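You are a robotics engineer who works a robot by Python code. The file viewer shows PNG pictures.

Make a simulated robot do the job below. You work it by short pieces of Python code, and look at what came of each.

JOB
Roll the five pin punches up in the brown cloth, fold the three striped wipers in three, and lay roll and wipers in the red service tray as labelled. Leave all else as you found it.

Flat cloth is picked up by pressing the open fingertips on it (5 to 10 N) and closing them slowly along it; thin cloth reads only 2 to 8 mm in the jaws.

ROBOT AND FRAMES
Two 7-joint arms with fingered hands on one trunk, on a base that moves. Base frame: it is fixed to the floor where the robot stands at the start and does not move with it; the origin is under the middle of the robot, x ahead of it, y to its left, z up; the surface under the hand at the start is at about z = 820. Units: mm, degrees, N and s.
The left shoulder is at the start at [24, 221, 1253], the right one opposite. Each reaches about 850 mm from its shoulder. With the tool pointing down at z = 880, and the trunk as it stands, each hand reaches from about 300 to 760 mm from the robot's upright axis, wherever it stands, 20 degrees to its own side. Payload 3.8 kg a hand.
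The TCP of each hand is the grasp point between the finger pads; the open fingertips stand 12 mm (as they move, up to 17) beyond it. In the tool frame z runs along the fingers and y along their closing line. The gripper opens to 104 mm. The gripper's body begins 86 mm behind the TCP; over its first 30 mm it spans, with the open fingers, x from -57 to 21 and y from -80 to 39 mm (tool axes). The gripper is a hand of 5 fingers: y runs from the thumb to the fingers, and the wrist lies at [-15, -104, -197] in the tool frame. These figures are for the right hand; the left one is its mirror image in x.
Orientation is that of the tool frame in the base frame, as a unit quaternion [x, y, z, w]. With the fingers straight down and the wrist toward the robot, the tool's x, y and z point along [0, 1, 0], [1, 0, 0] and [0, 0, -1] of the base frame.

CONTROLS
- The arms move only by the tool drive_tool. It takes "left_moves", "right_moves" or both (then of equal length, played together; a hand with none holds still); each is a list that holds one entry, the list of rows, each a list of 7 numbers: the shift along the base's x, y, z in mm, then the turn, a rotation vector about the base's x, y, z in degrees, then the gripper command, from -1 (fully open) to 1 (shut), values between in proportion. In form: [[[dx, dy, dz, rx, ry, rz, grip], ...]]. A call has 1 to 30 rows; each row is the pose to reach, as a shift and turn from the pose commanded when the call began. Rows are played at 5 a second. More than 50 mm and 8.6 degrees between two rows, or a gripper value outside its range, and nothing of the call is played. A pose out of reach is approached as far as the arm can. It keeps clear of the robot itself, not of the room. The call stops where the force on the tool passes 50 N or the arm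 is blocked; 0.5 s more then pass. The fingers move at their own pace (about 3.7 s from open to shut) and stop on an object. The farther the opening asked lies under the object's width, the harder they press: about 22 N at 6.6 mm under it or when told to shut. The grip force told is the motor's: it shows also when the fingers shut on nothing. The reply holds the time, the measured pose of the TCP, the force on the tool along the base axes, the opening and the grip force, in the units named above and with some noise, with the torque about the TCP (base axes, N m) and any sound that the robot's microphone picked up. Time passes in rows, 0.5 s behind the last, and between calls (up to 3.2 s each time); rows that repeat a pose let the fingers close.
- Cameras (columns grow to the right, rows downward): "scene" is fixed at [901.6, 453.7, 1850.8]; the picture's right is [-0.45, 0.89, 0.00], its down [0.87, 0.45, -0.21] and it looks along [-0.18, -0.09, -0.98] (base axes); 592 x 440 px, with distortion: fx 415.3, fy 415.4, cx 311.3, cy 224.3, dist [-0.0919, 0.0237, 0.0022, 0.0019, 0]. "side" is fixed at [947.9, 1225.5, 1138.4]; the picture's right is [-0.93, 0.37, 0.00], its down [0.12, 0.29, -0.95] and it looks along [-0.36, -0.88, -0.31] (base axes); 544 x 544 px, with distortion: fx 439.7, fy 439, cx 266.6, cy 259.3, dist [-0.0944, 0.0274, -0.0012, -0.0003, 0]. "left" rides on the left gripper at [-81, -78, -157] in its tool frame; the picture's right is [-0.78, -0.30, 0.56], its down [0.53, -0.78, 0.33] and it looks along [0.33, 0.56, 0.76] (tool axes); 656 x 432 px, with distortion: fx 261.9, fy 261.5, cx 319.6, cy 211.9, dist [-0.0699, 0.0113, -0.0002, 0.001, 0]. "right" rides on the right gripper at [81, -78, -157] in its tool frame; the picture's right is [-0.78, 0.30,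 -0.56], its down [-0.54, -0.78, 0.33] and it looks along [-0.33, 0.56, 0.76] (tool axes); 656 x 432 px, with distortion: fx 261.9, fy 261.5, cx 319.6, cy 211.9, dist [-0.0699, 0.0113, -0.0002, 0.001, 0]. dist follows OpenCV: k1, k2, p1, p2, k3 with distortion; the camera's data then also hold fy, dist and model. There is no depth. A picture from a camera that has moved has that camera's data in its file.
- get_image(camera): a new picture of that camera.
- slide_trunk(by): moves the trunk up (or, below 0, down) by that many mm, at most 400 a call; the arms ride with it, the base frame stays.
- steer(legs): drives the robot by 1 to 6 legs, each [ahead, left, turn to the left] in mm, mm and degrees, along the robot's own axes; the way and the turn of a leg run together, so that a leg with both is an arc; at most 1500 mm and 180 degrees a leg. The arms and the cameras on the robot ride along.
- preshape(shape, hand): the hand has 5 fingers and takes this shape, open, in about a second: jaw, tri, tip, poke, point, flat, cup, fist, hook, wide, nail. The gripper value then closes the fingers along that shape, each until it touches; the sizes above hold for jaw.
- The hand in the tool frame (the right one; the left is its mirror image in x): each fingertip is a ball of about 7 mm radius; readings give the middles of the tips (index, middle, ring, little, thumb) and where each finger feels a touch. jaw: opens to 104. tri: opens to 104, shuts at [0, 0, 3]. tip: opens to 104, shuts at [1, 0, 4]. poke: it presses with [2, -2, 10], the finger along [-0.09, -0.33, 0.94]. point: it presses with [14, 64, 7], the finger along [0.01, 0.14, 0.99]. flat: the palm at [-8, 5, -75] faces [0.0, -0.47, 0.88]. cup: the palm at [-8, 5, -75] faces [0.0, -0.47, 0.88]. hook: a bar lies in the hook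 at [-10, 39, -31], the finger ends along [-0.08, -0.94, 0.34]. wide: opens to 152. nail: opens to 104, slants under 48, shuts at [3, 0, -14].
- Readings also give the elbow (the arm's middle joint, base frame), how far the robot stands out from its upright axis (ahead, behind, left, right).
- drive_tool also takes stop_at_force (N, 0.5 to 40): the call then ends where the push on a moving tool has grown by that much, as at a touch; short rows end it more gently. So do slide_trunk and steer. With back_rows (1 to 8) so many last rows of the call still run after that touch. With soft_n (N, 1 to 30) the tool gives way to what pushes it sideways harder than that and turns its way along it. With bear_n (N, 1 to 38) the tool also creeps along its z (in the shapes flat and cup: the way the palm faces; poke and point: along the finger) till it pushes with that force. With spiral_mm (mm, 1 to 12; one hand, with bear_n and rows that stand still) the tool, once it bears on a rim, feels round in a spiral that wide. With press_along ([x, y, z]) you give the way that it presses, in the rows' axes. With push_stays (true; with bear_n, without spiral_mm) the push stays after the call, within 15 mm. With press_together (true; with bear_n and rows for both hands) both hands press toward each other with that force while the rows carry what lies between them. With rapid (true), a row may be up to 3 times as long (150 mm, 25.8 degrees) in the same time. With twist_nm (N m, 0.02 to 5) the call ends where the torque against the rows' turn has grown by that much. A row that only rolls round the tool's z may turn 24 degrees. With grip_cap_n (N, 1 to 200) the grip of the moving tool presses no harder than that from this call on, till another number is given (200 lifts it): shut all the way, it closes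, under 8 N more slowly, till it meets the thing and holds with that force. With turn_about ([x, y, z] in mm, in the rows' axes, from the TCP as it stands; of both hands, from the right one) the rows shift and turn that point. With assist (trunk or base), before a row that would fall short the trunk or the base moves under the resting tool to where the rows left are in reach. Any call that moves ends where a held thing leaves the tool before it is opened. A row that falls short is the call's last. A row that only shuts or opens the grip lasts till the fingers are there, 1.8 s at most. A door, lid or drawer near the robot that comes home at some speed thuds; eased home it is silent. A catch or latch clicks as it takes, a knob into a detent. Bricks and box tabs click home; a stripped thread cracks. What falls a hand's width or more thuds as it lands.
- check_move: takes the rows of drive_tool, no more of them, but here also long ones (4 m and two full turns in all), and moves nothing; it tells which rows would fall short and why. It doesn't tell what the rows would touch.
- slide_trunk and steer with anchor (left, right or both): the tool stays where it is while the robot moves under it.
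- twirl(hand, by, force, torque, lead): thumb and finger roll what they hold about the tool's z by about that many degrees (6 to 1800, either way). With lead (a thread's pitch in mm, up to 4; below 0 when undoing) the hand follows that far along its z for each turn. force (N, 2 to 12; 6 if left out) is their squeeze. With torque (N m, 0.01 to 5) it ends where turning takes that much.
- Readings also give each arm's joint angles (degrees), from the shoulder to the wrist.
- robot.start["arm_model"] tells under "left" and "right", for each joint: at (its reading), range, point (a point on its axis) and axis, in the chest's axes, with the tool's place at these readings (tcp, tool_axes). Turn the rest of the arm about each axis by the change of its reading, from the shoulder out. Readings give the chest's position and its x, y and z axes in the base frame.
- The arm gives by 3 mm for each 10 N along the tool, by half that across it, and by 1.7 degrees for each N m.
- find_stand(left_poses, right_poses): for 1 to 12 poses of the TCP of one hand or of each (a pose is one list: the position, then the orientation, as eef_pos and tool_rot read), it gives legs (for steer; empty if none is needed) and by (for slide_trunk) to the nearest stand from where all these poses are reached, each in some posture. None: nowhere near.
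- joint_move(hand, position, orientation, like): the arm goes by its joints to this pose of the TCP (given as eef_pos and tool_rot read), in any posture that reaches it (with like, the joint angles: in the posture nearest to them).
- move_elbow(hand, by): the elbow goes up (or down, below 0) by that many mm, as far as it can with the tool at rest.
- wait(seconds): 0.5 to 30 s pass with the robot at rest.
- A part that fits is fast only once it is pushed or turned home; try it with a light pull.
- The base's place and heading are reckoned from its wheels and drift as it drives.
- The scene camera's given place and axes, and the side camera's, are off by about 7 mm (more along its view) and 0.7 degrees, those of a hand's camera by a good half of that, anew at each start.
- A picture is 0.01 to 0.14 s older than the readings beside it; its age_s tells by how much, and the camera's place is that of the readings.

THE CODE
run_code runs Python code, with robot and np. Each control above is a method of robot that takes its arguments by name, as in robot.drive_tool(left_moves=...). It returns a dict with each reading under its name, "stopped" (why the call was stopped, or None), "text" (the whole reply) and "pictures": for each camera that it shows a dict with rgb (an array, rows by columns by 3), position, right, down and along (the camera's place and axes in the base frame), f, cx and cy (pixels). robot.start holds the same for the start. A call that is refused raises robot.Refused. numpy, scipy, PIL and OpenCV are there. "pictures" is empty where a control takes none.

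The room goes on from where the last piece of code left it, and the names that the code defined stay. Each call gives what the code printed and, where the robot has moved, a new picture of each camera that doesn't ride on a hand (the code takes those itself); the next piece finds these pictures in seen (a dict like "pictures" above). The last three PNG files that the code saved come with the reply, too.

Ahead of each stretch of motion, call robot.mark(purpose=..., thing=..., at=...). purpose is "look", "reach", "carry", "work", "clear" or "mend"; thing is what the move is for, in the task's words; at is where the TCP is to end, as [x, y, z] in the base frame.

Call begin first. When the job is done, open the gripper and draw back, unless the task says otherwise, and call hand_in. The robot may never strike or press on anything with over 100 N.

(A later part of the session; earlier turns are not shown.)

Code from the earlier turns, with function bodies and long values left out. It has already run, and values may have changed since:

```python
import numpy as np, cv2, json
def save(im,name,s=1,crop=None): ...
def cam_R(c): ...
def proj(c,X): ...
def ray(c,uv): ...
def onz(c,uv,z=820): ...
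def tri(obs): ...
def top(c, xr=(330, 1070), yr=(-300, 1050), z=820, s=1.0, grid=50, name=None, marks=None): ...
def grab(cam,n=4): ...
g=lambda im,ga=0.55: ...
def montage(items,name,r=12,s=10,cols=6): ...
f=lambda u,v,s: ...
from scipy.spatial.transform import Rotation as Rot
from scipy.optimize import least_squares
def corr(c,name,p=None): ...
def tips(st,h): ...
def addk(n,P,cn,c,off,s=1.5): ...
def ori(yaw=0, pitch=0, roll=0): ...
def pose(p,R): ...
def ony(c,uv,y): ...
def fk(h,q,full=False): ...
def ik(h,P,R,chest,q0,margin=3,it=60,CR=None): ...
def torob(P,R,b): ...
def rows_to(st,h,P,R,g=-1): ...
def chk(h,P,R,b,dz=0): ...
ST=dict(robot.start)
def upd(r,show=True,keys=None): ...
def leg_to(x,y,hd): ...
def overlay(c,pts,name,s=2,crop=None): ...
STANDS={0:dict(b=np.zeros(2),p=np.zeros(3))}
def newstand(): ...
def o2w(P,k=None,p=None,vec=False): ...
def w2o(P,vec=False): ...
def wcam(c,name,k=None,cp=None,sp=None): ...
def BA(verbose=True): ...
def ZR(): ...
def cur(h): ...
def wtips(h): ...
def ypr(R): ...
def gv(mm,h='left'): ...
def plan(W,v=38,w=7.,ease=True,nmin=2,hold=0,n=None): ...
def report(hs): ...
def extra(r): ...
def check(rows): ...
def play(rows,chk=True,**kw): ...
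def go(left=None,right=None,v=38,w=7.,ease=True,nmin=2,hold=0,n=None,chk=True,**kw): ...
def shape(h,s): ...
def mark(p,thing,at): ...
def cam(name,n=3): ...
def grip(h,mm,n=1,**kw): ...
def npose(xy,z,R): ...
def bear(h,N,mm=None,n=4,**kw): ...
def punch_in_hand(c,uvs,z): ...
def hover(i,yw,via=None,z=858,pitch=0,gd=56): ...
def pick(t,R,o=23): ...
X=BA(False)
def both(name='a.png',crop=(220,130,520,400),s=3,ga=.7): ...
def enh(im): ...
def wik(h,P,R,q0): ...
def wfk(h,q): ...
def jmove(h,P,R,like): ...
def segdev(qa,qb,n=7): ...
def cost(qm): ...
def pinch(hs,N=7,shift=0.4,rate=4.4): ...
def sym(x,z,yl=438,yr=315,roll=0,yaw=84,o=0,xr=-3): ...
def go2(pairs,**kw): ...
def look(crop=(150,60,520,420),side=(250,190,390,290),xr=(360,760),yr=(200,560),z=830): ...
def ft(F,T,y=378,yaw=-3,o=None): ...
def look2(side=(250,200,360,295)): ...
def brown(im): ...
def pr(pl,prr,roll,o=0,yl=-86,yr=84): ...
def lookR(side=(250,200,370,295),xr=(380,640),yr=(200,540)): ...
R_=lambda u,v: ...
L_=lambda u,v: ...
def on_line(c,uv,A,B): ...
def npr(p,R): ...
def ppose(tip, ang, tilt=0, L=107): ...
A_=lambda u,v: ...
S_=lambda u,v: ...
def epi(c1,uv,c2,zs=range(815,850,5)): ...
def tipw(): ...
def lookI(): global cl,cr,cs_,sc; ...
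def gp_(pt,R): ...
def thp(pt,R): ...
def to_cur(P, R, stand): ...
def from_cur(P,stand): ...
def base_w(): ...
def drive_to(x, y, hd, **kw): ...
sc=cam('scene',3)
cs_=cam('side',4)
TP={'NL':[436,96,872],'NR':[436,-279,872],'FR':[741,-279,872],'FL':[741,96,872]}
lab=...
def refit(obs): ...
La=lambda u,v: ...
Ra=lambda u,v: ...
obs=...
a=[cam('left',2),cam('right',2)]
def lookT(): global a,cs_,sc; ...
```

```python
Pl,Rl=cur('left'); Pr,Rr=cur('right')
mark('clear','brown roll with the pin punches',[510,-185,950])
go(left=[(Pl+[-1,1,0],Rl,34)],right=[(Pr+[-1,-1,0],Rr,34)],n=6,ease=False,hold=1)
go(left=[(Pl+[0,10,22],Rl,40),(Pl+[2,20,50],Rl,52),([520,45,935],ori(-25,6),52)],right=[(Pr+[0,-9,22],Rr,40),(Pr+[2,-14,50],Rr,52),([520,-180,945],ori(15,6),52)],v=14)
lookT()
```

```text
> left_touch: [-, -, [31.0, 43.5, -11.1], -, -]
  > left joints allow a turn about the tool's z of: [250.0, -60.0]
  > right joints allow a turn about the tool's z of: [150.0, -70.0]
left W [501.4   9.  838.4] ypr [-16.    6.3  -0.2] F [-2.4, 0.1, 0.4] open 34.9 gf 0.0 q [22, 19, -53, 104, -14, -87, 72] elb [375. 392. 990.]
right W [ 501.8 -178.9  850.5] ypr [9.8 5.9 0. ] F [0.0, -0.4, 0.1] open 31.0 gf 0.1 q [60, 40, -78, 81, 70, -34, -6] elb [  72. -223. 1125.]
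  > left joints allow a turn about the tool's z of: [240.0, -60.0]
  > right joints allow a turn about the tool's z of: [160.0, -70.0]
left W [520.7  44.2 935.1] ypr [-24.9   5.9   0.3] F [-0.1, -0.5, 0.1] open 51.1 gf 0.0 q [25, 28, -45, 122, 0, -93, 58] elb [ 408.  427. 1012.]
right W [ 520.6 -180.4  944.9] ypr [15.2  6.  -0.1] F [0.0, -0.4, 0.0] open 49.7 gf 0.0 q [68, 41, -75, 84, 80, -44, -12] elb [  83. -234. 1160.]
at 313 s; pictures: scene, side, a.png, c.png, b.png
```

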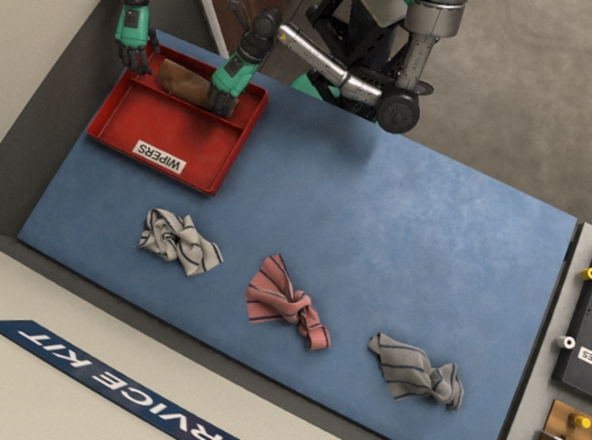

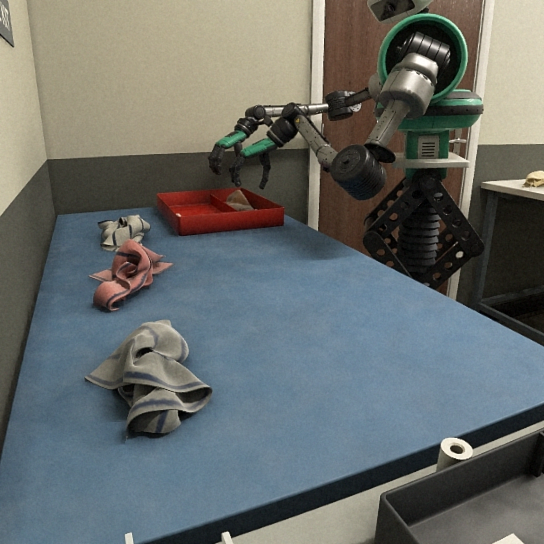

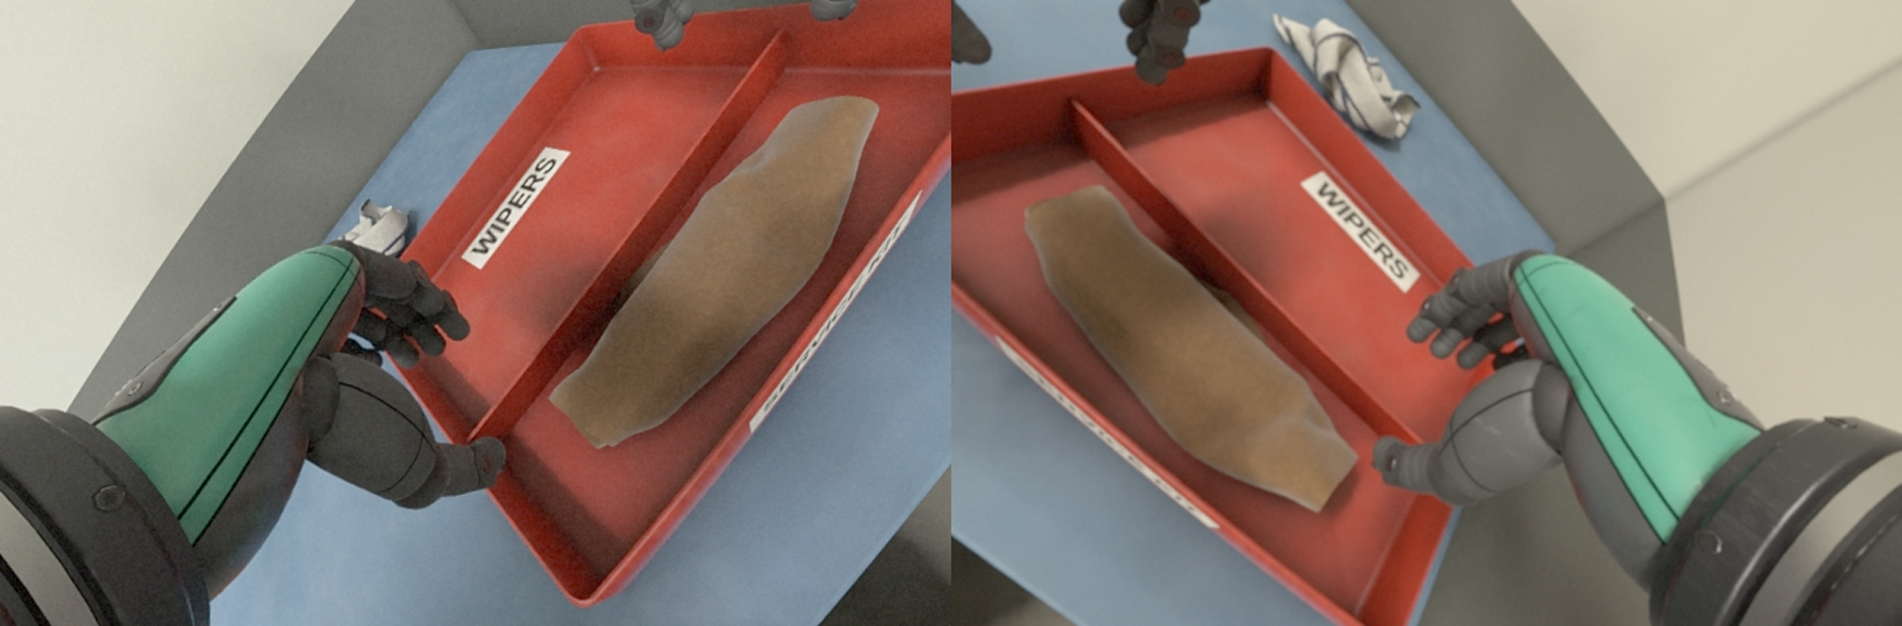

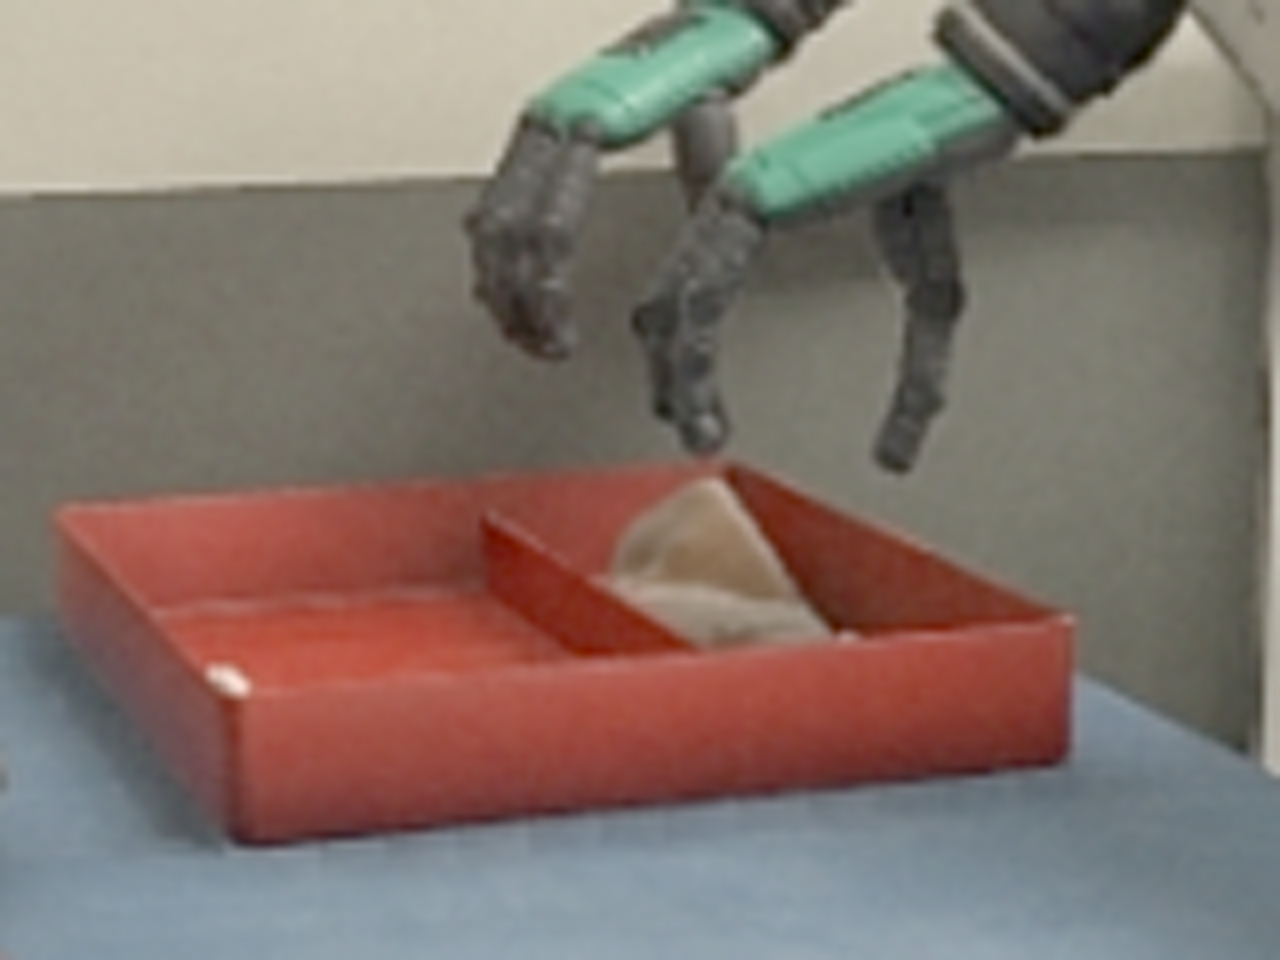

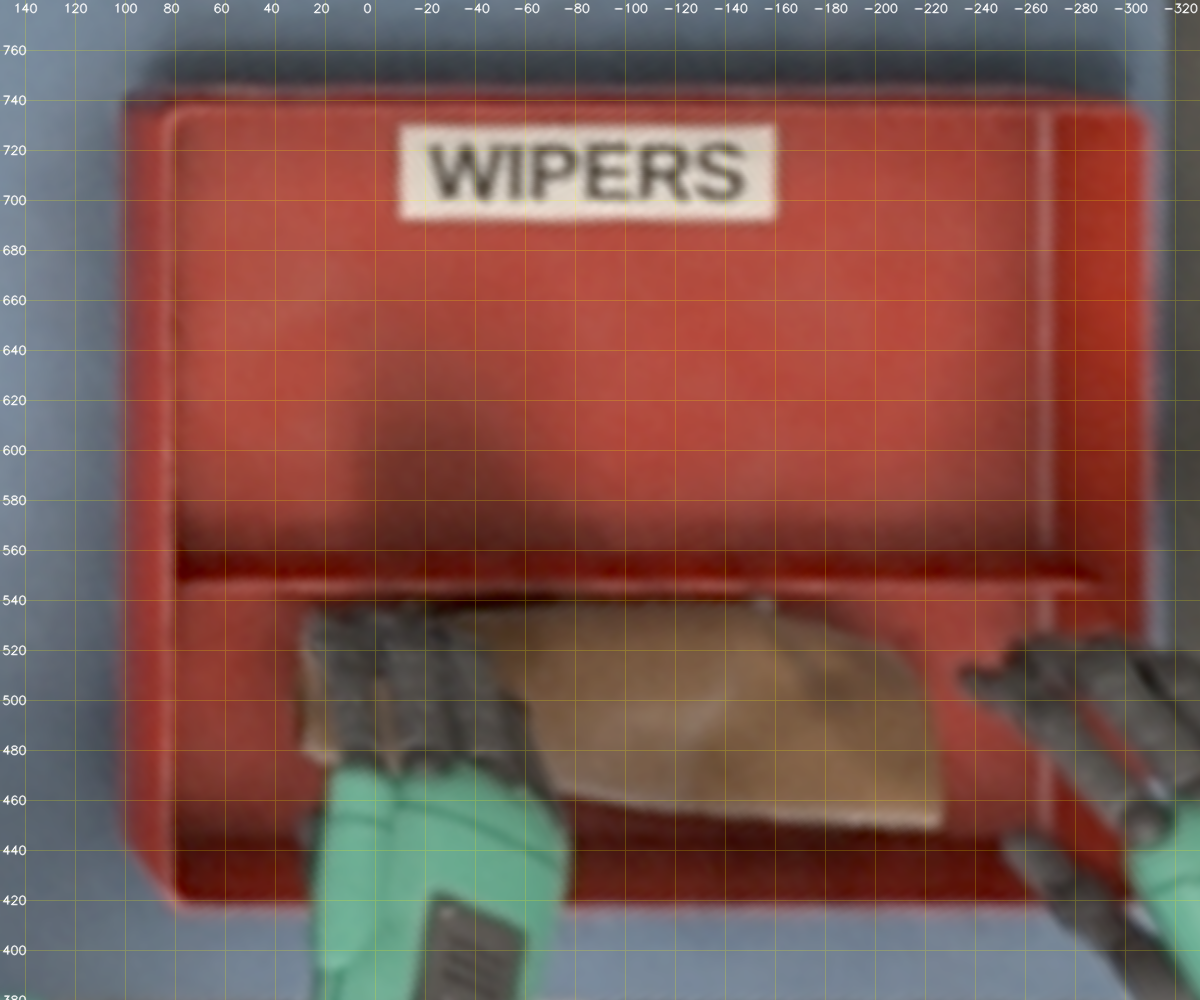

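```python
A2=lambda u,v:(u/1.45-.15,v/1.45-.15); B2=lambda u,v:((u-951)/1.45-.15,v/1.45-.15)
print(tri([(a[0],A2(873,100)),(a[1],B2(1320,511)),(cs_,(150+715/8-.44,130+477/8-.44))]))
print(tri([(a[0],A2(810,102)),(a[1],B2(1357,458))]))
print(tri([(a[0],A2(551,398)),(a[1],B2(1102,186))]),tri([(a[0],A2(598,446)),(a[1],B2(1026,207))]))
save(g(a[1]['rgb'],.5),'a.png',4,crop=(30,110,330,380)); save(g(a[0]['rgb'],.5),'b.png',4,crop=(360,50,640,330))
```

```text
(array([ 468.4, -200.1,  876.9]), [array([-2.1, -2.5]), array([ 2.3, -1.4]), array([1.1, 0.6])])
(array([ 500.9, -202.8,  869.3]), [array([-5.7, -2. ]), array([-3.5,  4.3])])
(array([527.3,  30.8, 848.7]), [array([-1.5, -1.1]), array([-1.5,  1.3])]) (array([484.5,  33.9, 850.9]), [array([-2.5, -1.9]), array([-2.9,  1.9])])
at 313 s; pictures: a.png, b.png
```

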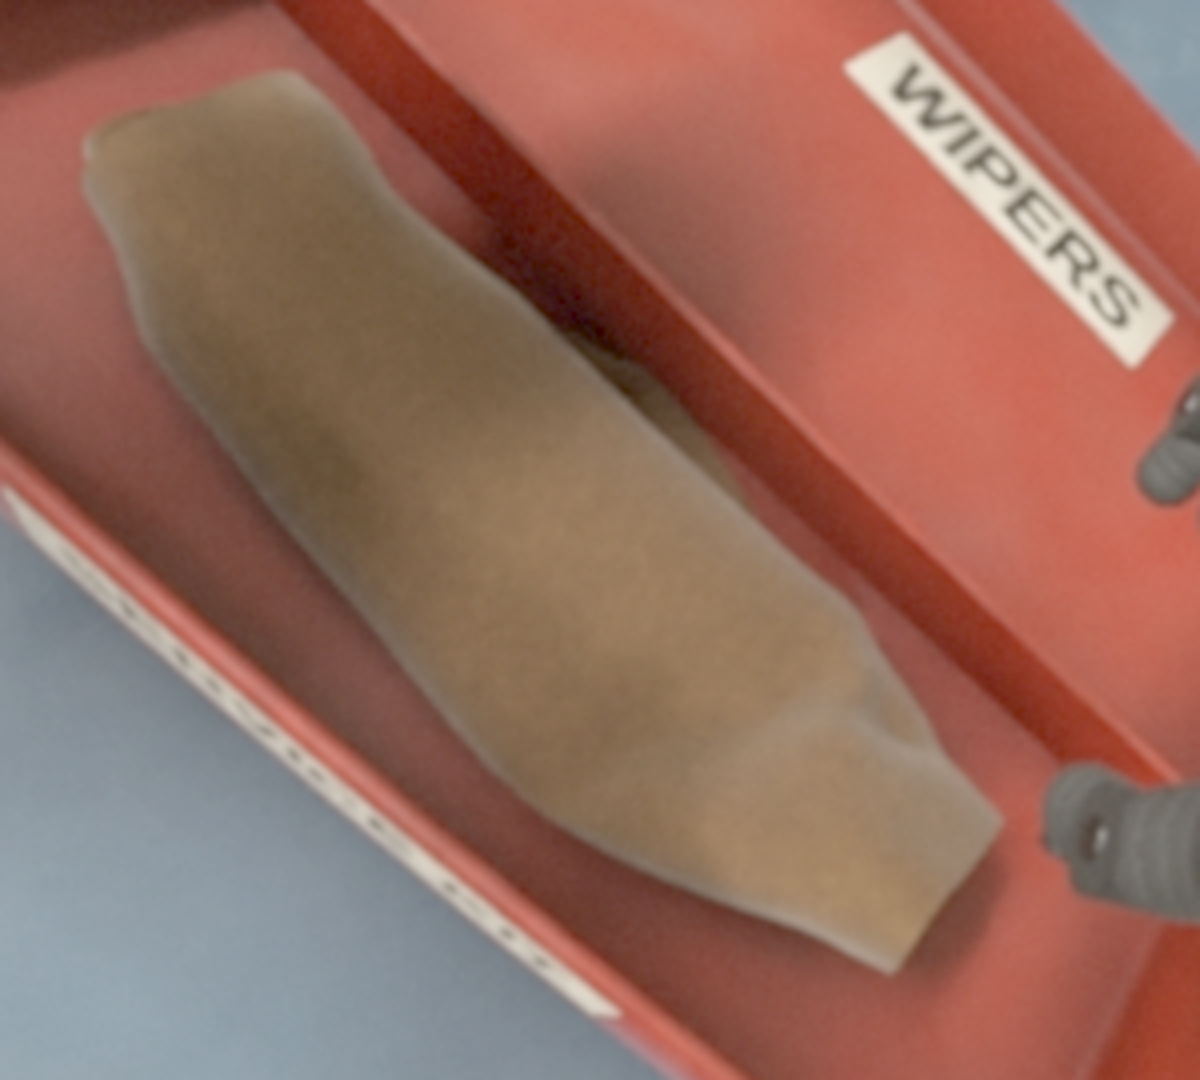

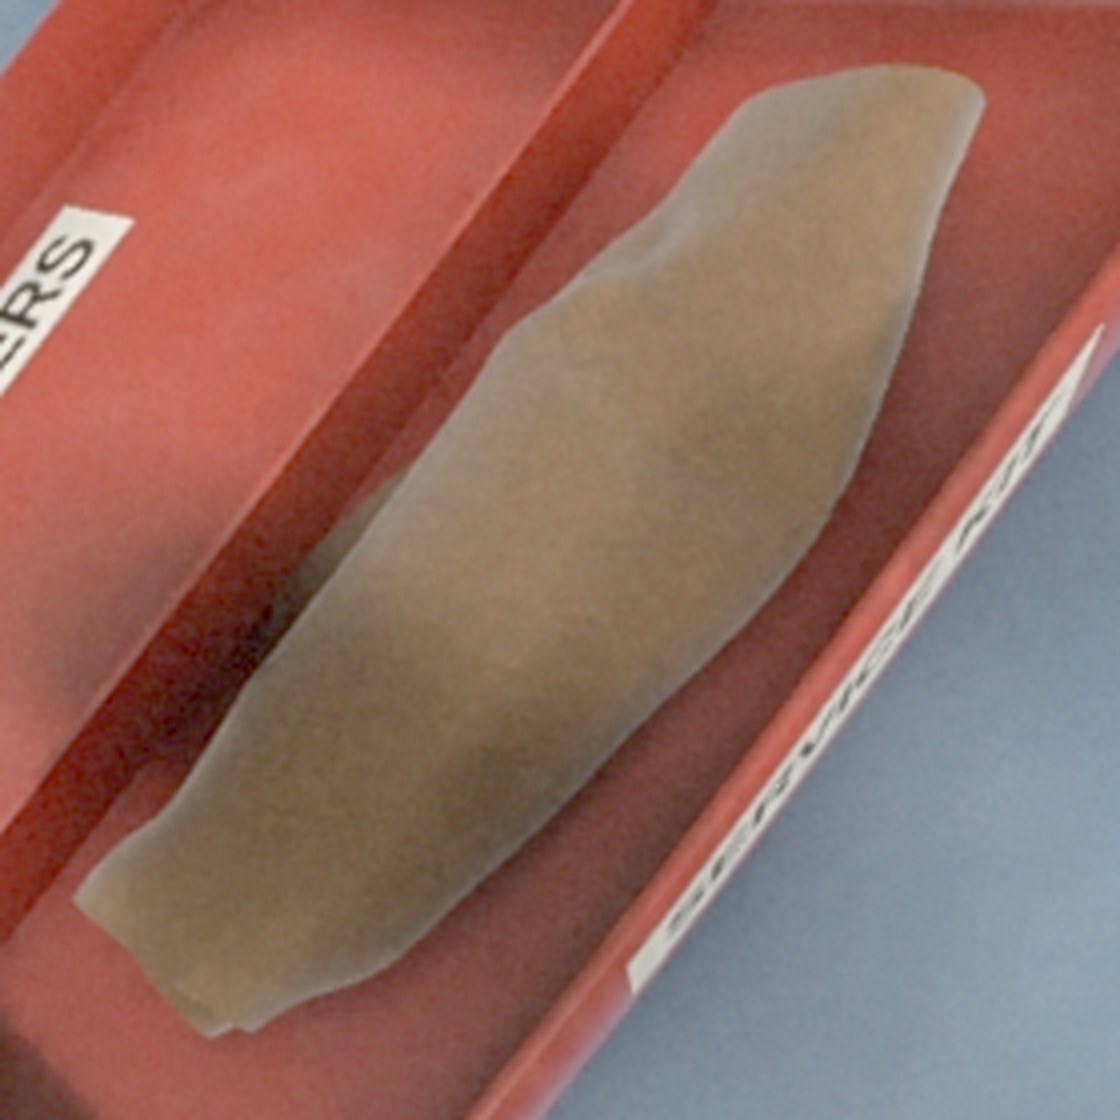

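```python
sc=cam('scene',12); cs_=cam('side',12)
top(dict(sc,rgb=g(sc['rgb'],.8)),xr=(770,1030),yr=(-70,230),z=830,s=4,grid=20,name='a.png')
top(dict(sc,rgb=g(sc['rgb'],.7)),xr=(770,1030),yr=(250,890),z=830,s=2.9,grid=20,name='b.png')
save(g(cs_['rgb'],.7),'c.png',6,crop=(70,200,230,450))
```

```text
at 313 s; pictures: a.png, b.png, c.png
```

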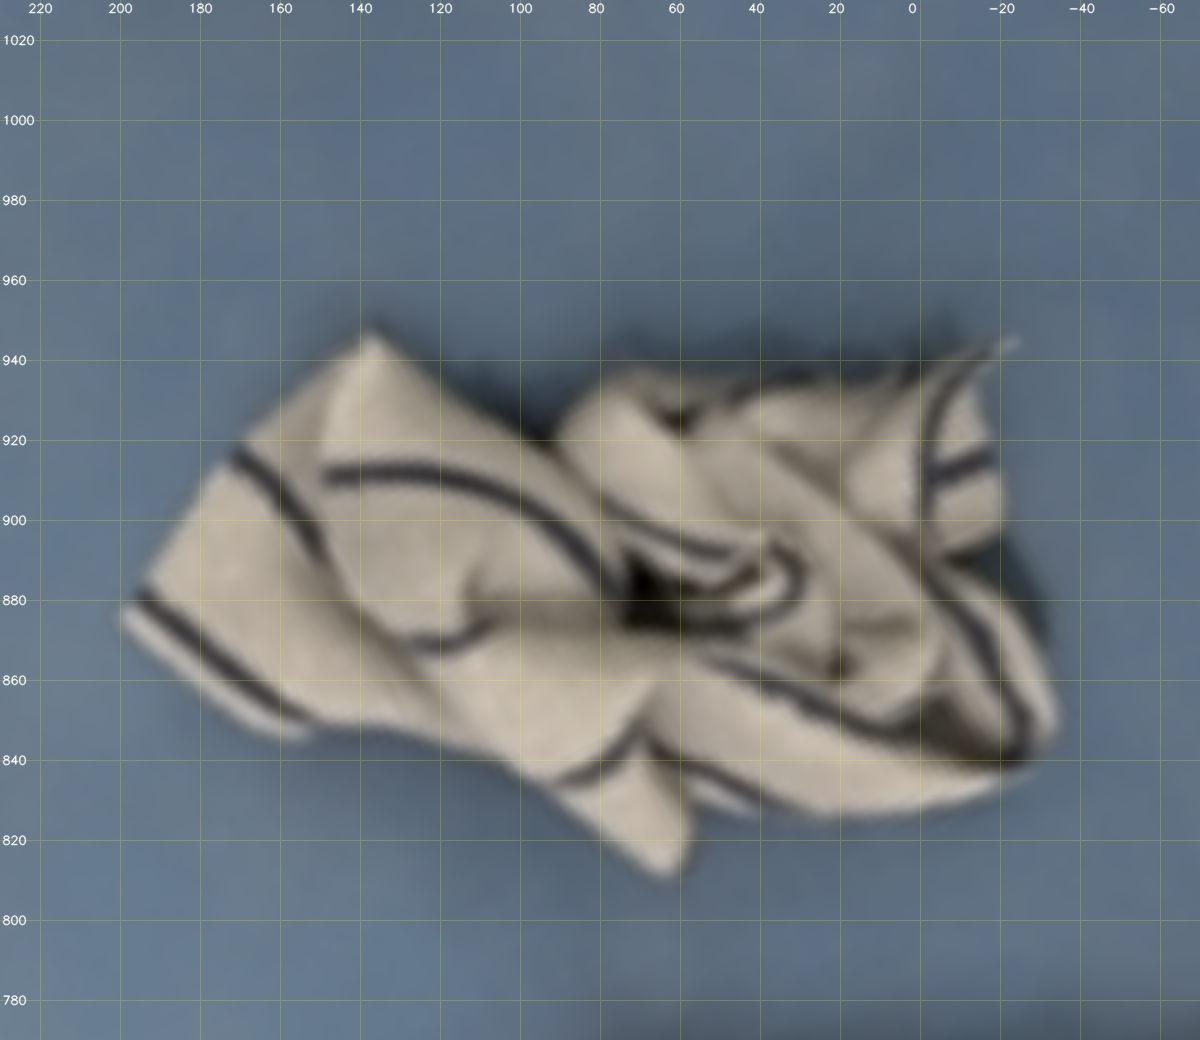

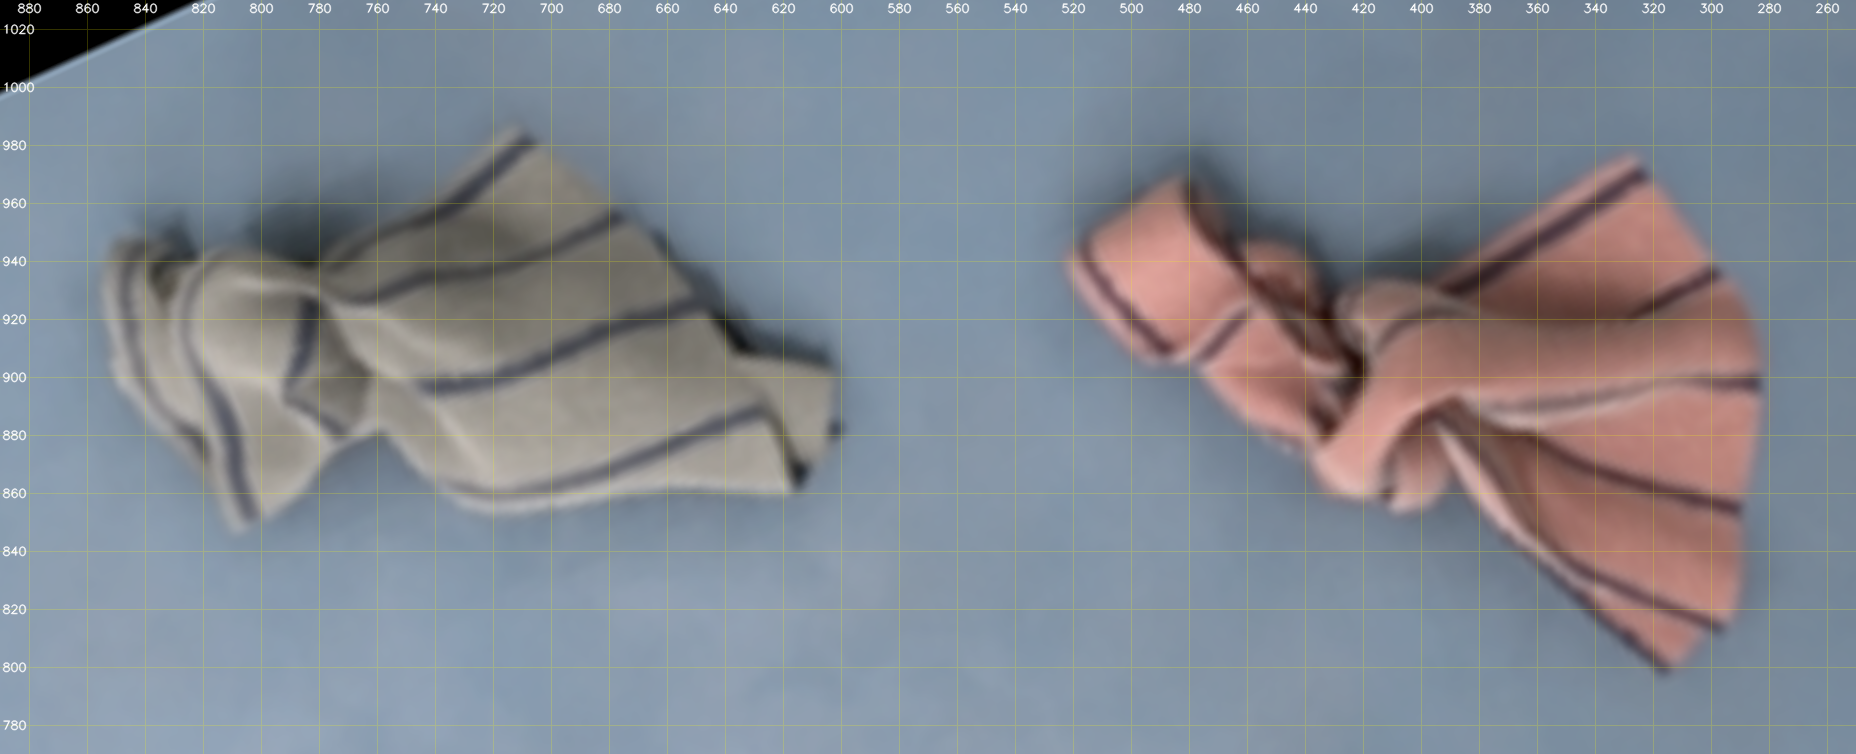

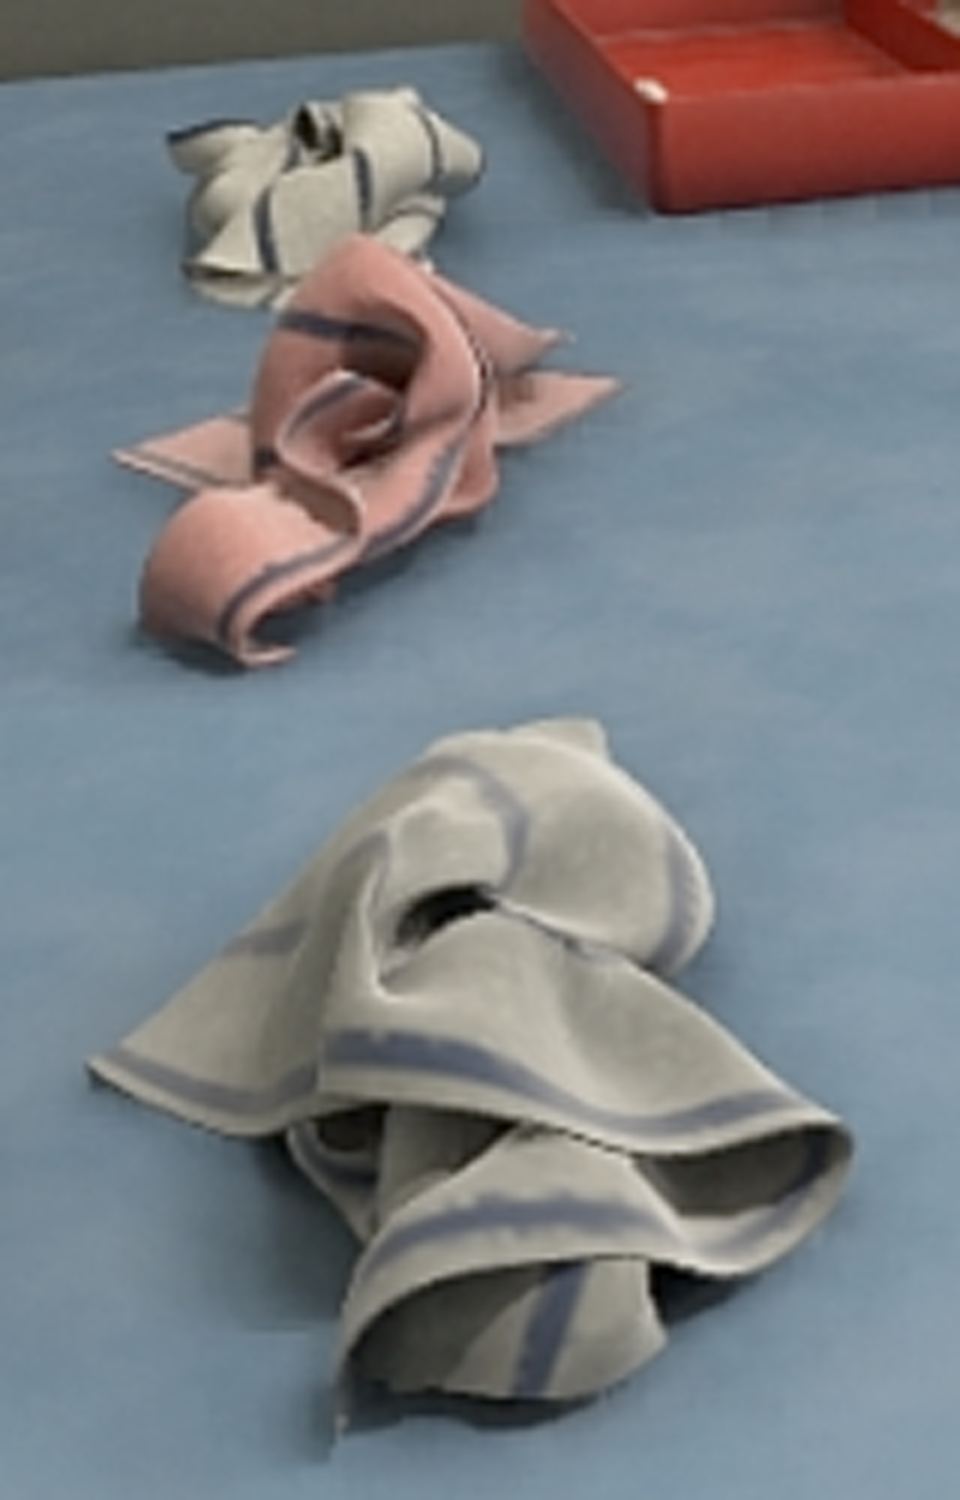

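```python
cr=cam('right',8); cl=cam('left',8)
save(g(cr['rgb'],.8),'a.png',11,crop=(215,0,335,105))
save(g(cs_['rgb'],.8),'b.png',20,crop=(92,208,158,258))
save(g(sc['rgb'],.8),'c.png',12,crop=(128,198,232,286))
crW,scW,csW=cr,sc,cs_
```

```text
at 313 s; pictures: a.png, b.png, c.png
```

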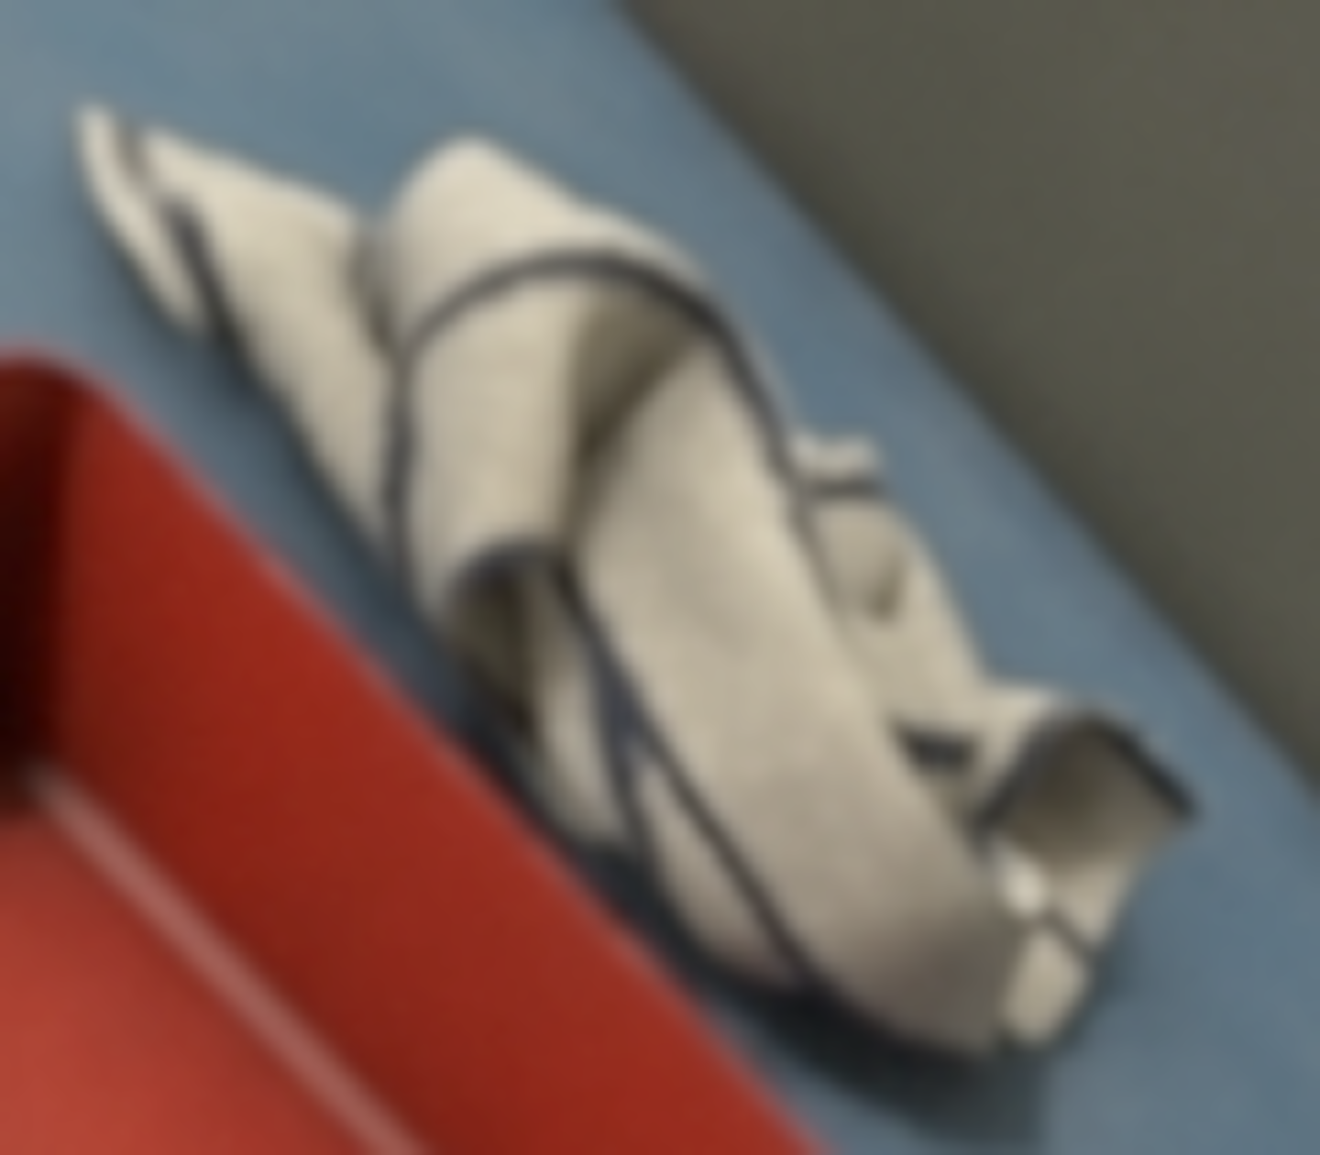

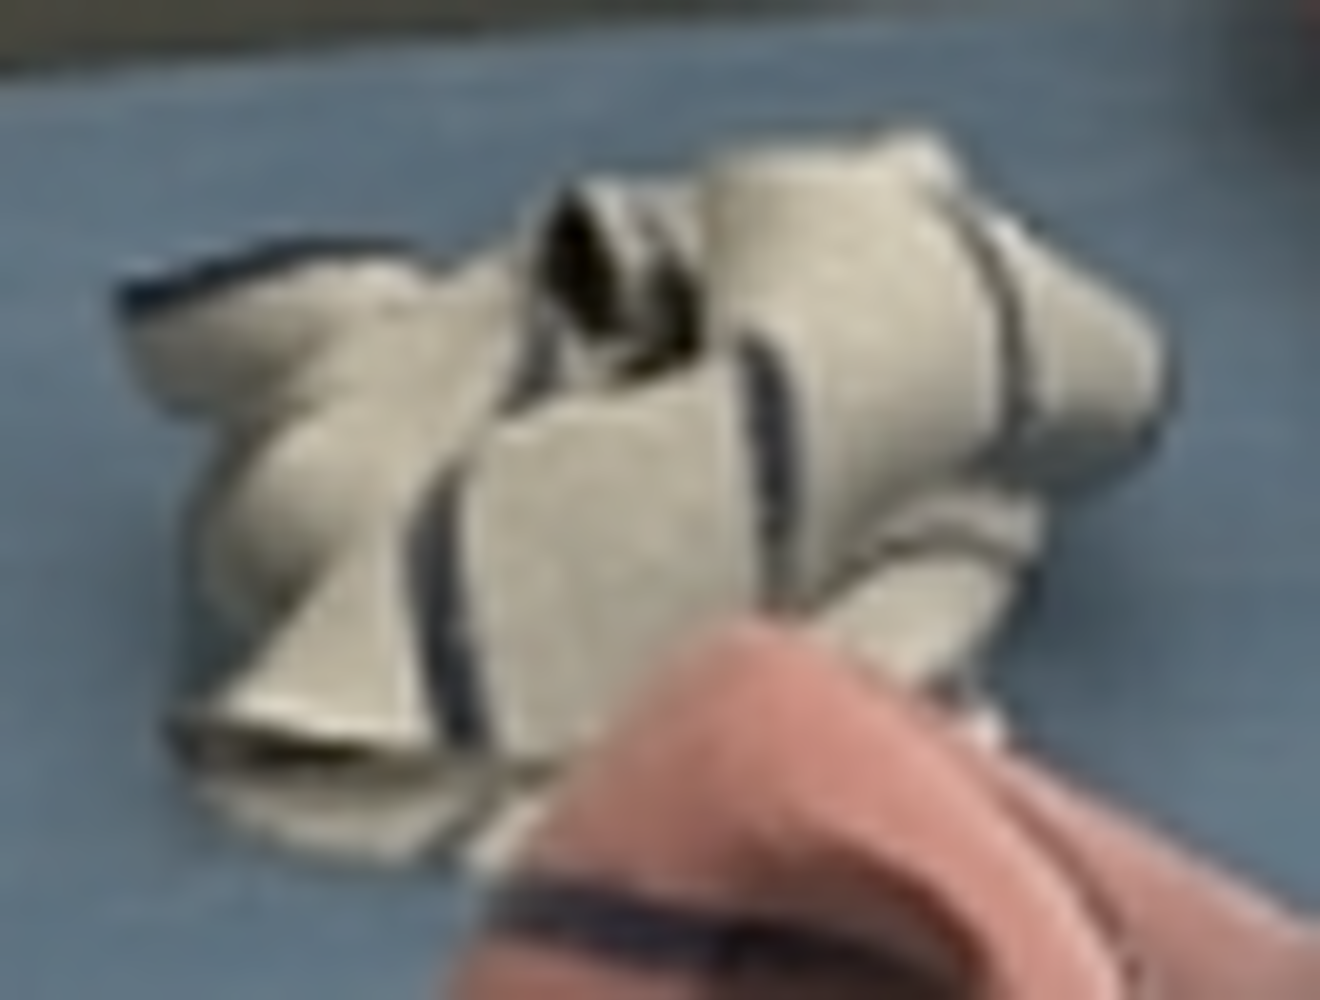

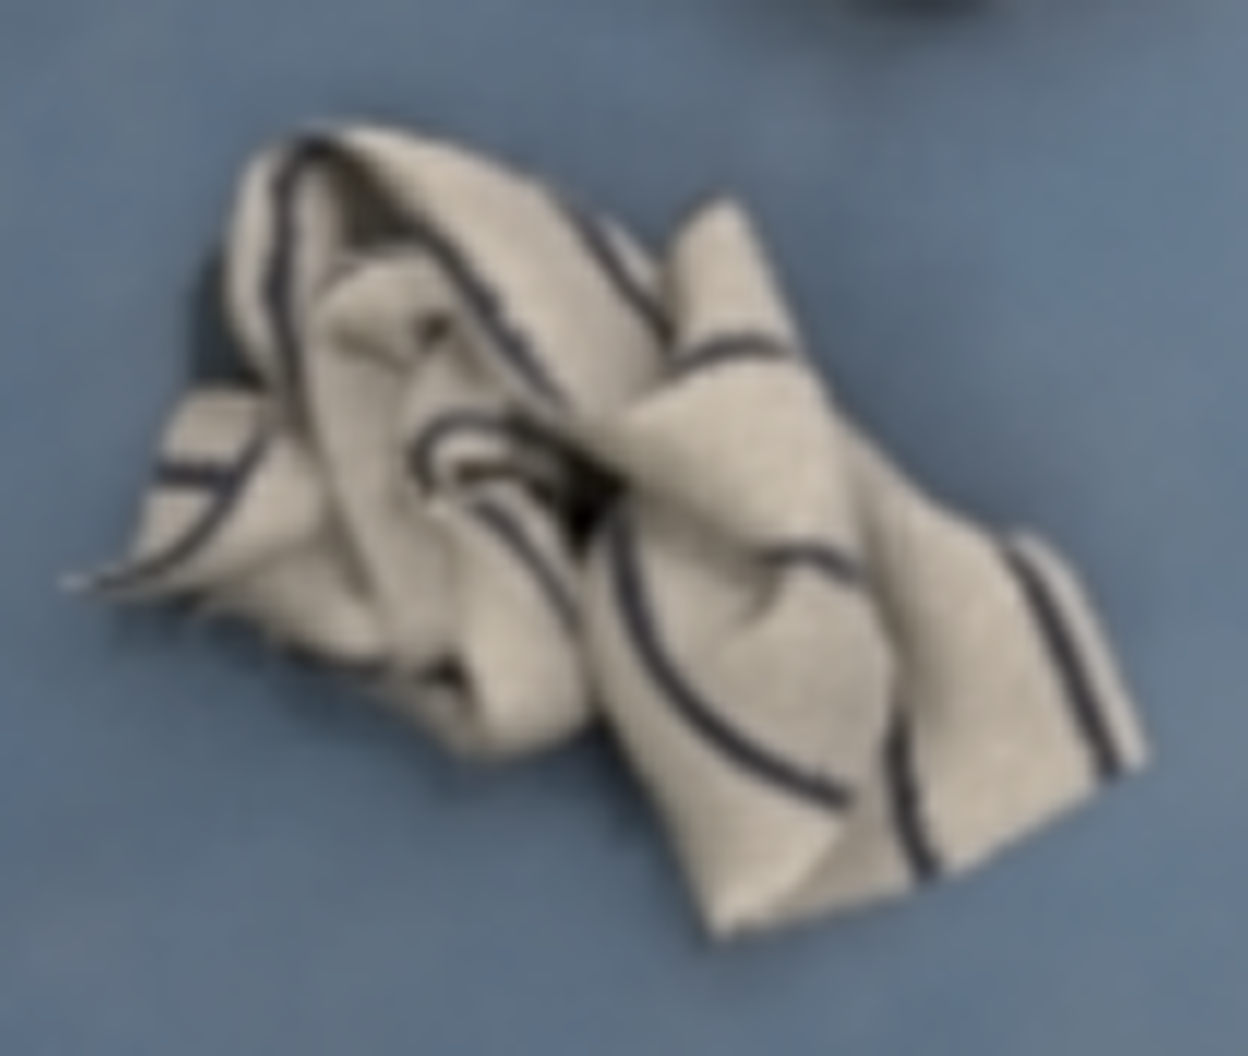

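```python
Wr_=lambda u,v:(215+u/11-.45,v/11-.45); Ws_=lambda u,v:(92+u/20-.48,208+v/20-.48); Wc_=lambda u,v:(128+u/12-.46,198+v/12-.46)
print('corner',tri([(cr,Wr_(1197,810)),(cs_,Ws_(112,292)),(sc,Wc_(62,583))]))
print('edge top',tri([(cr,Wr_(1085,715)),(cs_,Ws_(320,240)),(sc,Wc_(195,545))]))
print('edge end',tri([(cr,Wr_(985,830)),(sc,Wc_(262,432))]))
print('stripe2 at hem',tri([(cr,Wr_(1098,958)),(sc,Wc_(152,472))]))
print('hem bottom',tri([(cr,Wr_(1045,1035)),(sc,Wc_(185,395))]))
print('C1',tri([(cr,Wr_(85,108)),(sc,Wc_(1150,765))]))
print('C1 curl',tri([(cr,Wr_(185,335)),(sc,Wc_(1025,535)),(cs_,Ws_(1040,495))]))
print('top',tri([(cs_,Ws_(930,130)),(sc,Wc_(540,185))]))
```

```text
corner (array([944. , -12.3, 850.2]), [array([1.2, 0.1]), array([0.3, 0.2]), array([0.8, 0.3])])
edge top (array([920.5,  10.1, 858.1]), [array([ 1. , -0.9]), array([-1.1,  1. ]), array([ 0.8, -1.6])])
edge end (array([897.6,   4.6, 839.2]), [array([1.1, 0.3]), array([0.9, 0.1])])
stripe2 at hem (array([916.2, -19.2, 828. ]), [array([0.2, 0.1]), array([0.2, 0. ])])
hem bottom (array([898.7, -24.6, 819.6]), [array([0.6, 0.2]), array([0.5, 0. ])])
C1 (array([875.8, 197.8, 816.2]), [array([0., 0.]), array([ 0., -0.])])
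C1 curl (array([840.5, 146.5, 835.8]), [array([ 1.5, -8.1]), array([-2.4, -3.7]), array([-0. ,  5.9])])
top (array([834. ,  43.7, 875.6]), [array([ 1.8, -0.2]), array([-1.1,  1.7])])
at 313 s; pictures: none, as the robot has not moved
```

```python
for stand in [(155,170,25),(150,165,35)]:
  for yw,pt in [(30,15),(45,10),(55,5),(40,20)]:
    T=to_cur([930,-6,843],ori(yw,pt),stand)
    rows=plan({'right':[(*T,40)]},v=45,w=8)
    t=check(rows); q=wik('right',*T,ST['right_joint angles'])
    print(stand,yw,pt,t[:160].replace('\n',' '),q[0].round(),round(q[1],1))
```

```text
(155, 170, 25) 30 15 every row is in reach [ 51.  52. -61.  45. 110. -22. -42.] 0.5
(155, 170, 25) 45 10 right hand would fall short: row 11 (row 11: the arm is stretched; short by 8.0 mm and 1.0 degrees; the last pose is in reach with the trunk moved by -100.0 mm; [ 64.  35. -54.   7. 118. -47. -79.] 4.3
(155, 170, 25) 55 5 right hand would fall short: row 10, 11 (row 10: the arm is stretched; short by 32.0 mm and 2.0 degrees; the last pose is in reach with the trunk moved by -150. [ 66.  35. -54.  16. 111. -55. -81.] 73.7
(155, 170, 25) 40 20 every row is in reach [ 49.  46. -49.  32. 128. -34. -77.] 0.0
(150, 165, 35) 30 15 every row is in reach [ 41.  68. -62.  56. 124. -14. -43.] 0.0
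(150, 165, 35) 45 10 every row is in reach [ 48.  60. -58.  37. 131. -38. -68.] 0.0
(150, 165, 35) 55 5 right hand would fall short: row 13 (row 13: the arm is stretched; short by 9.0 mm and 0.0 degrees; the last pose is in reach with the trunk moved by -150.0 mm; [ 57.  50. -54.  17. 120. -54. -79.] 6.6
(150, 165, 35) 40 20 every row is in reach [ 34.  63. -48.  47. 147. -26. -79.] 0.4
at 313 s; pictures: scene, side
```

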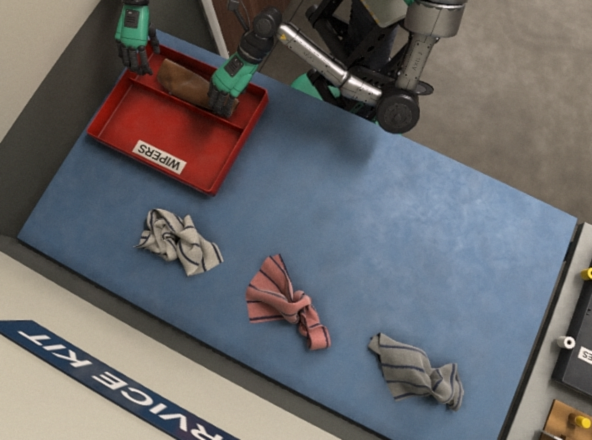

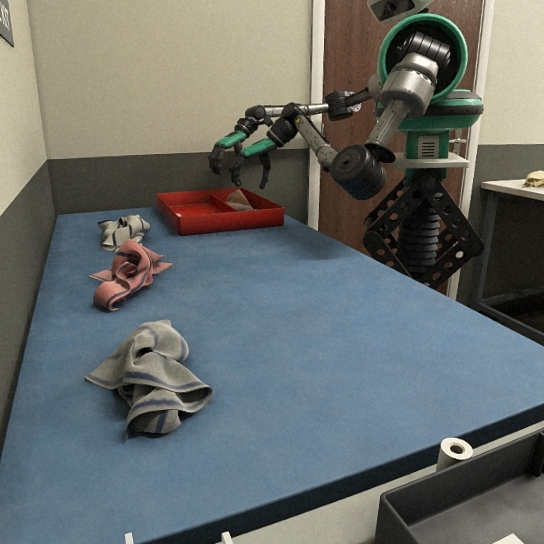

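```python
mark('reach','white striped wiper',[930,-6,845])
drive_to(150,160,33)
Rw=ori(42,10)
go(right=[([835,130,960],ori(58,10),40),([915,-12,905],Rw,40)],hold=1)
cr=cam('right',4); cl=cam('left',3)
overlay(dict(cr,rgb=g(cr['rgb'],.8)),{'K':[944,-12.3,850.2],'E':[920.5,10.1,858.1],'H':[916.2,-19.2,828],'C1':[875.8,197.8,816.2],'FL':[741,96,872]},'a.png',s=3,crop=(0,0,480,432))
overlay(dict(cl,rgb=g(cl['rgb'],.8)),{'K':[944,-12.3,850.2],'C1':[875.8,197.8,816.2],'FL':[741,96,872],'NL':[437,96,872]},'b.png',s=2)
```

```text
[146.2, 167.2, 33.3] [144.2 163.9  32.7]
left W [476.8 486.2 935.3] ypr [42.7  5.9  0.2] F [0.1, -0.3, 0.1] open 51.1 gf 0.0 q [25, 28, -45, 122, 0, -93, 58] elb [  85.  530. 1012.]
right W [684.3 399.4 945.3] ypr [82.8  5.9 -0.1] F [0.4, -0.1, 0.1] open 49.7 gf 0.0 q [68, 41, -75, 84, 80, -44, -12] elb [ 571.  -24. 1160.]
  > right joints allow a turn about the tool's z of: [10.0, -30.0]
right W [915.7 -12.2 903.8] ypr [41.9 10.   0.1] F [0.5, 0.0, 0.2] open 40.3 gf 0.1 q [50, 70, -61, 58, 119, -33, -47] elb [ 523. -172. 1180.]
at 320 s; pictures: scene, side, a.png, b.png
```

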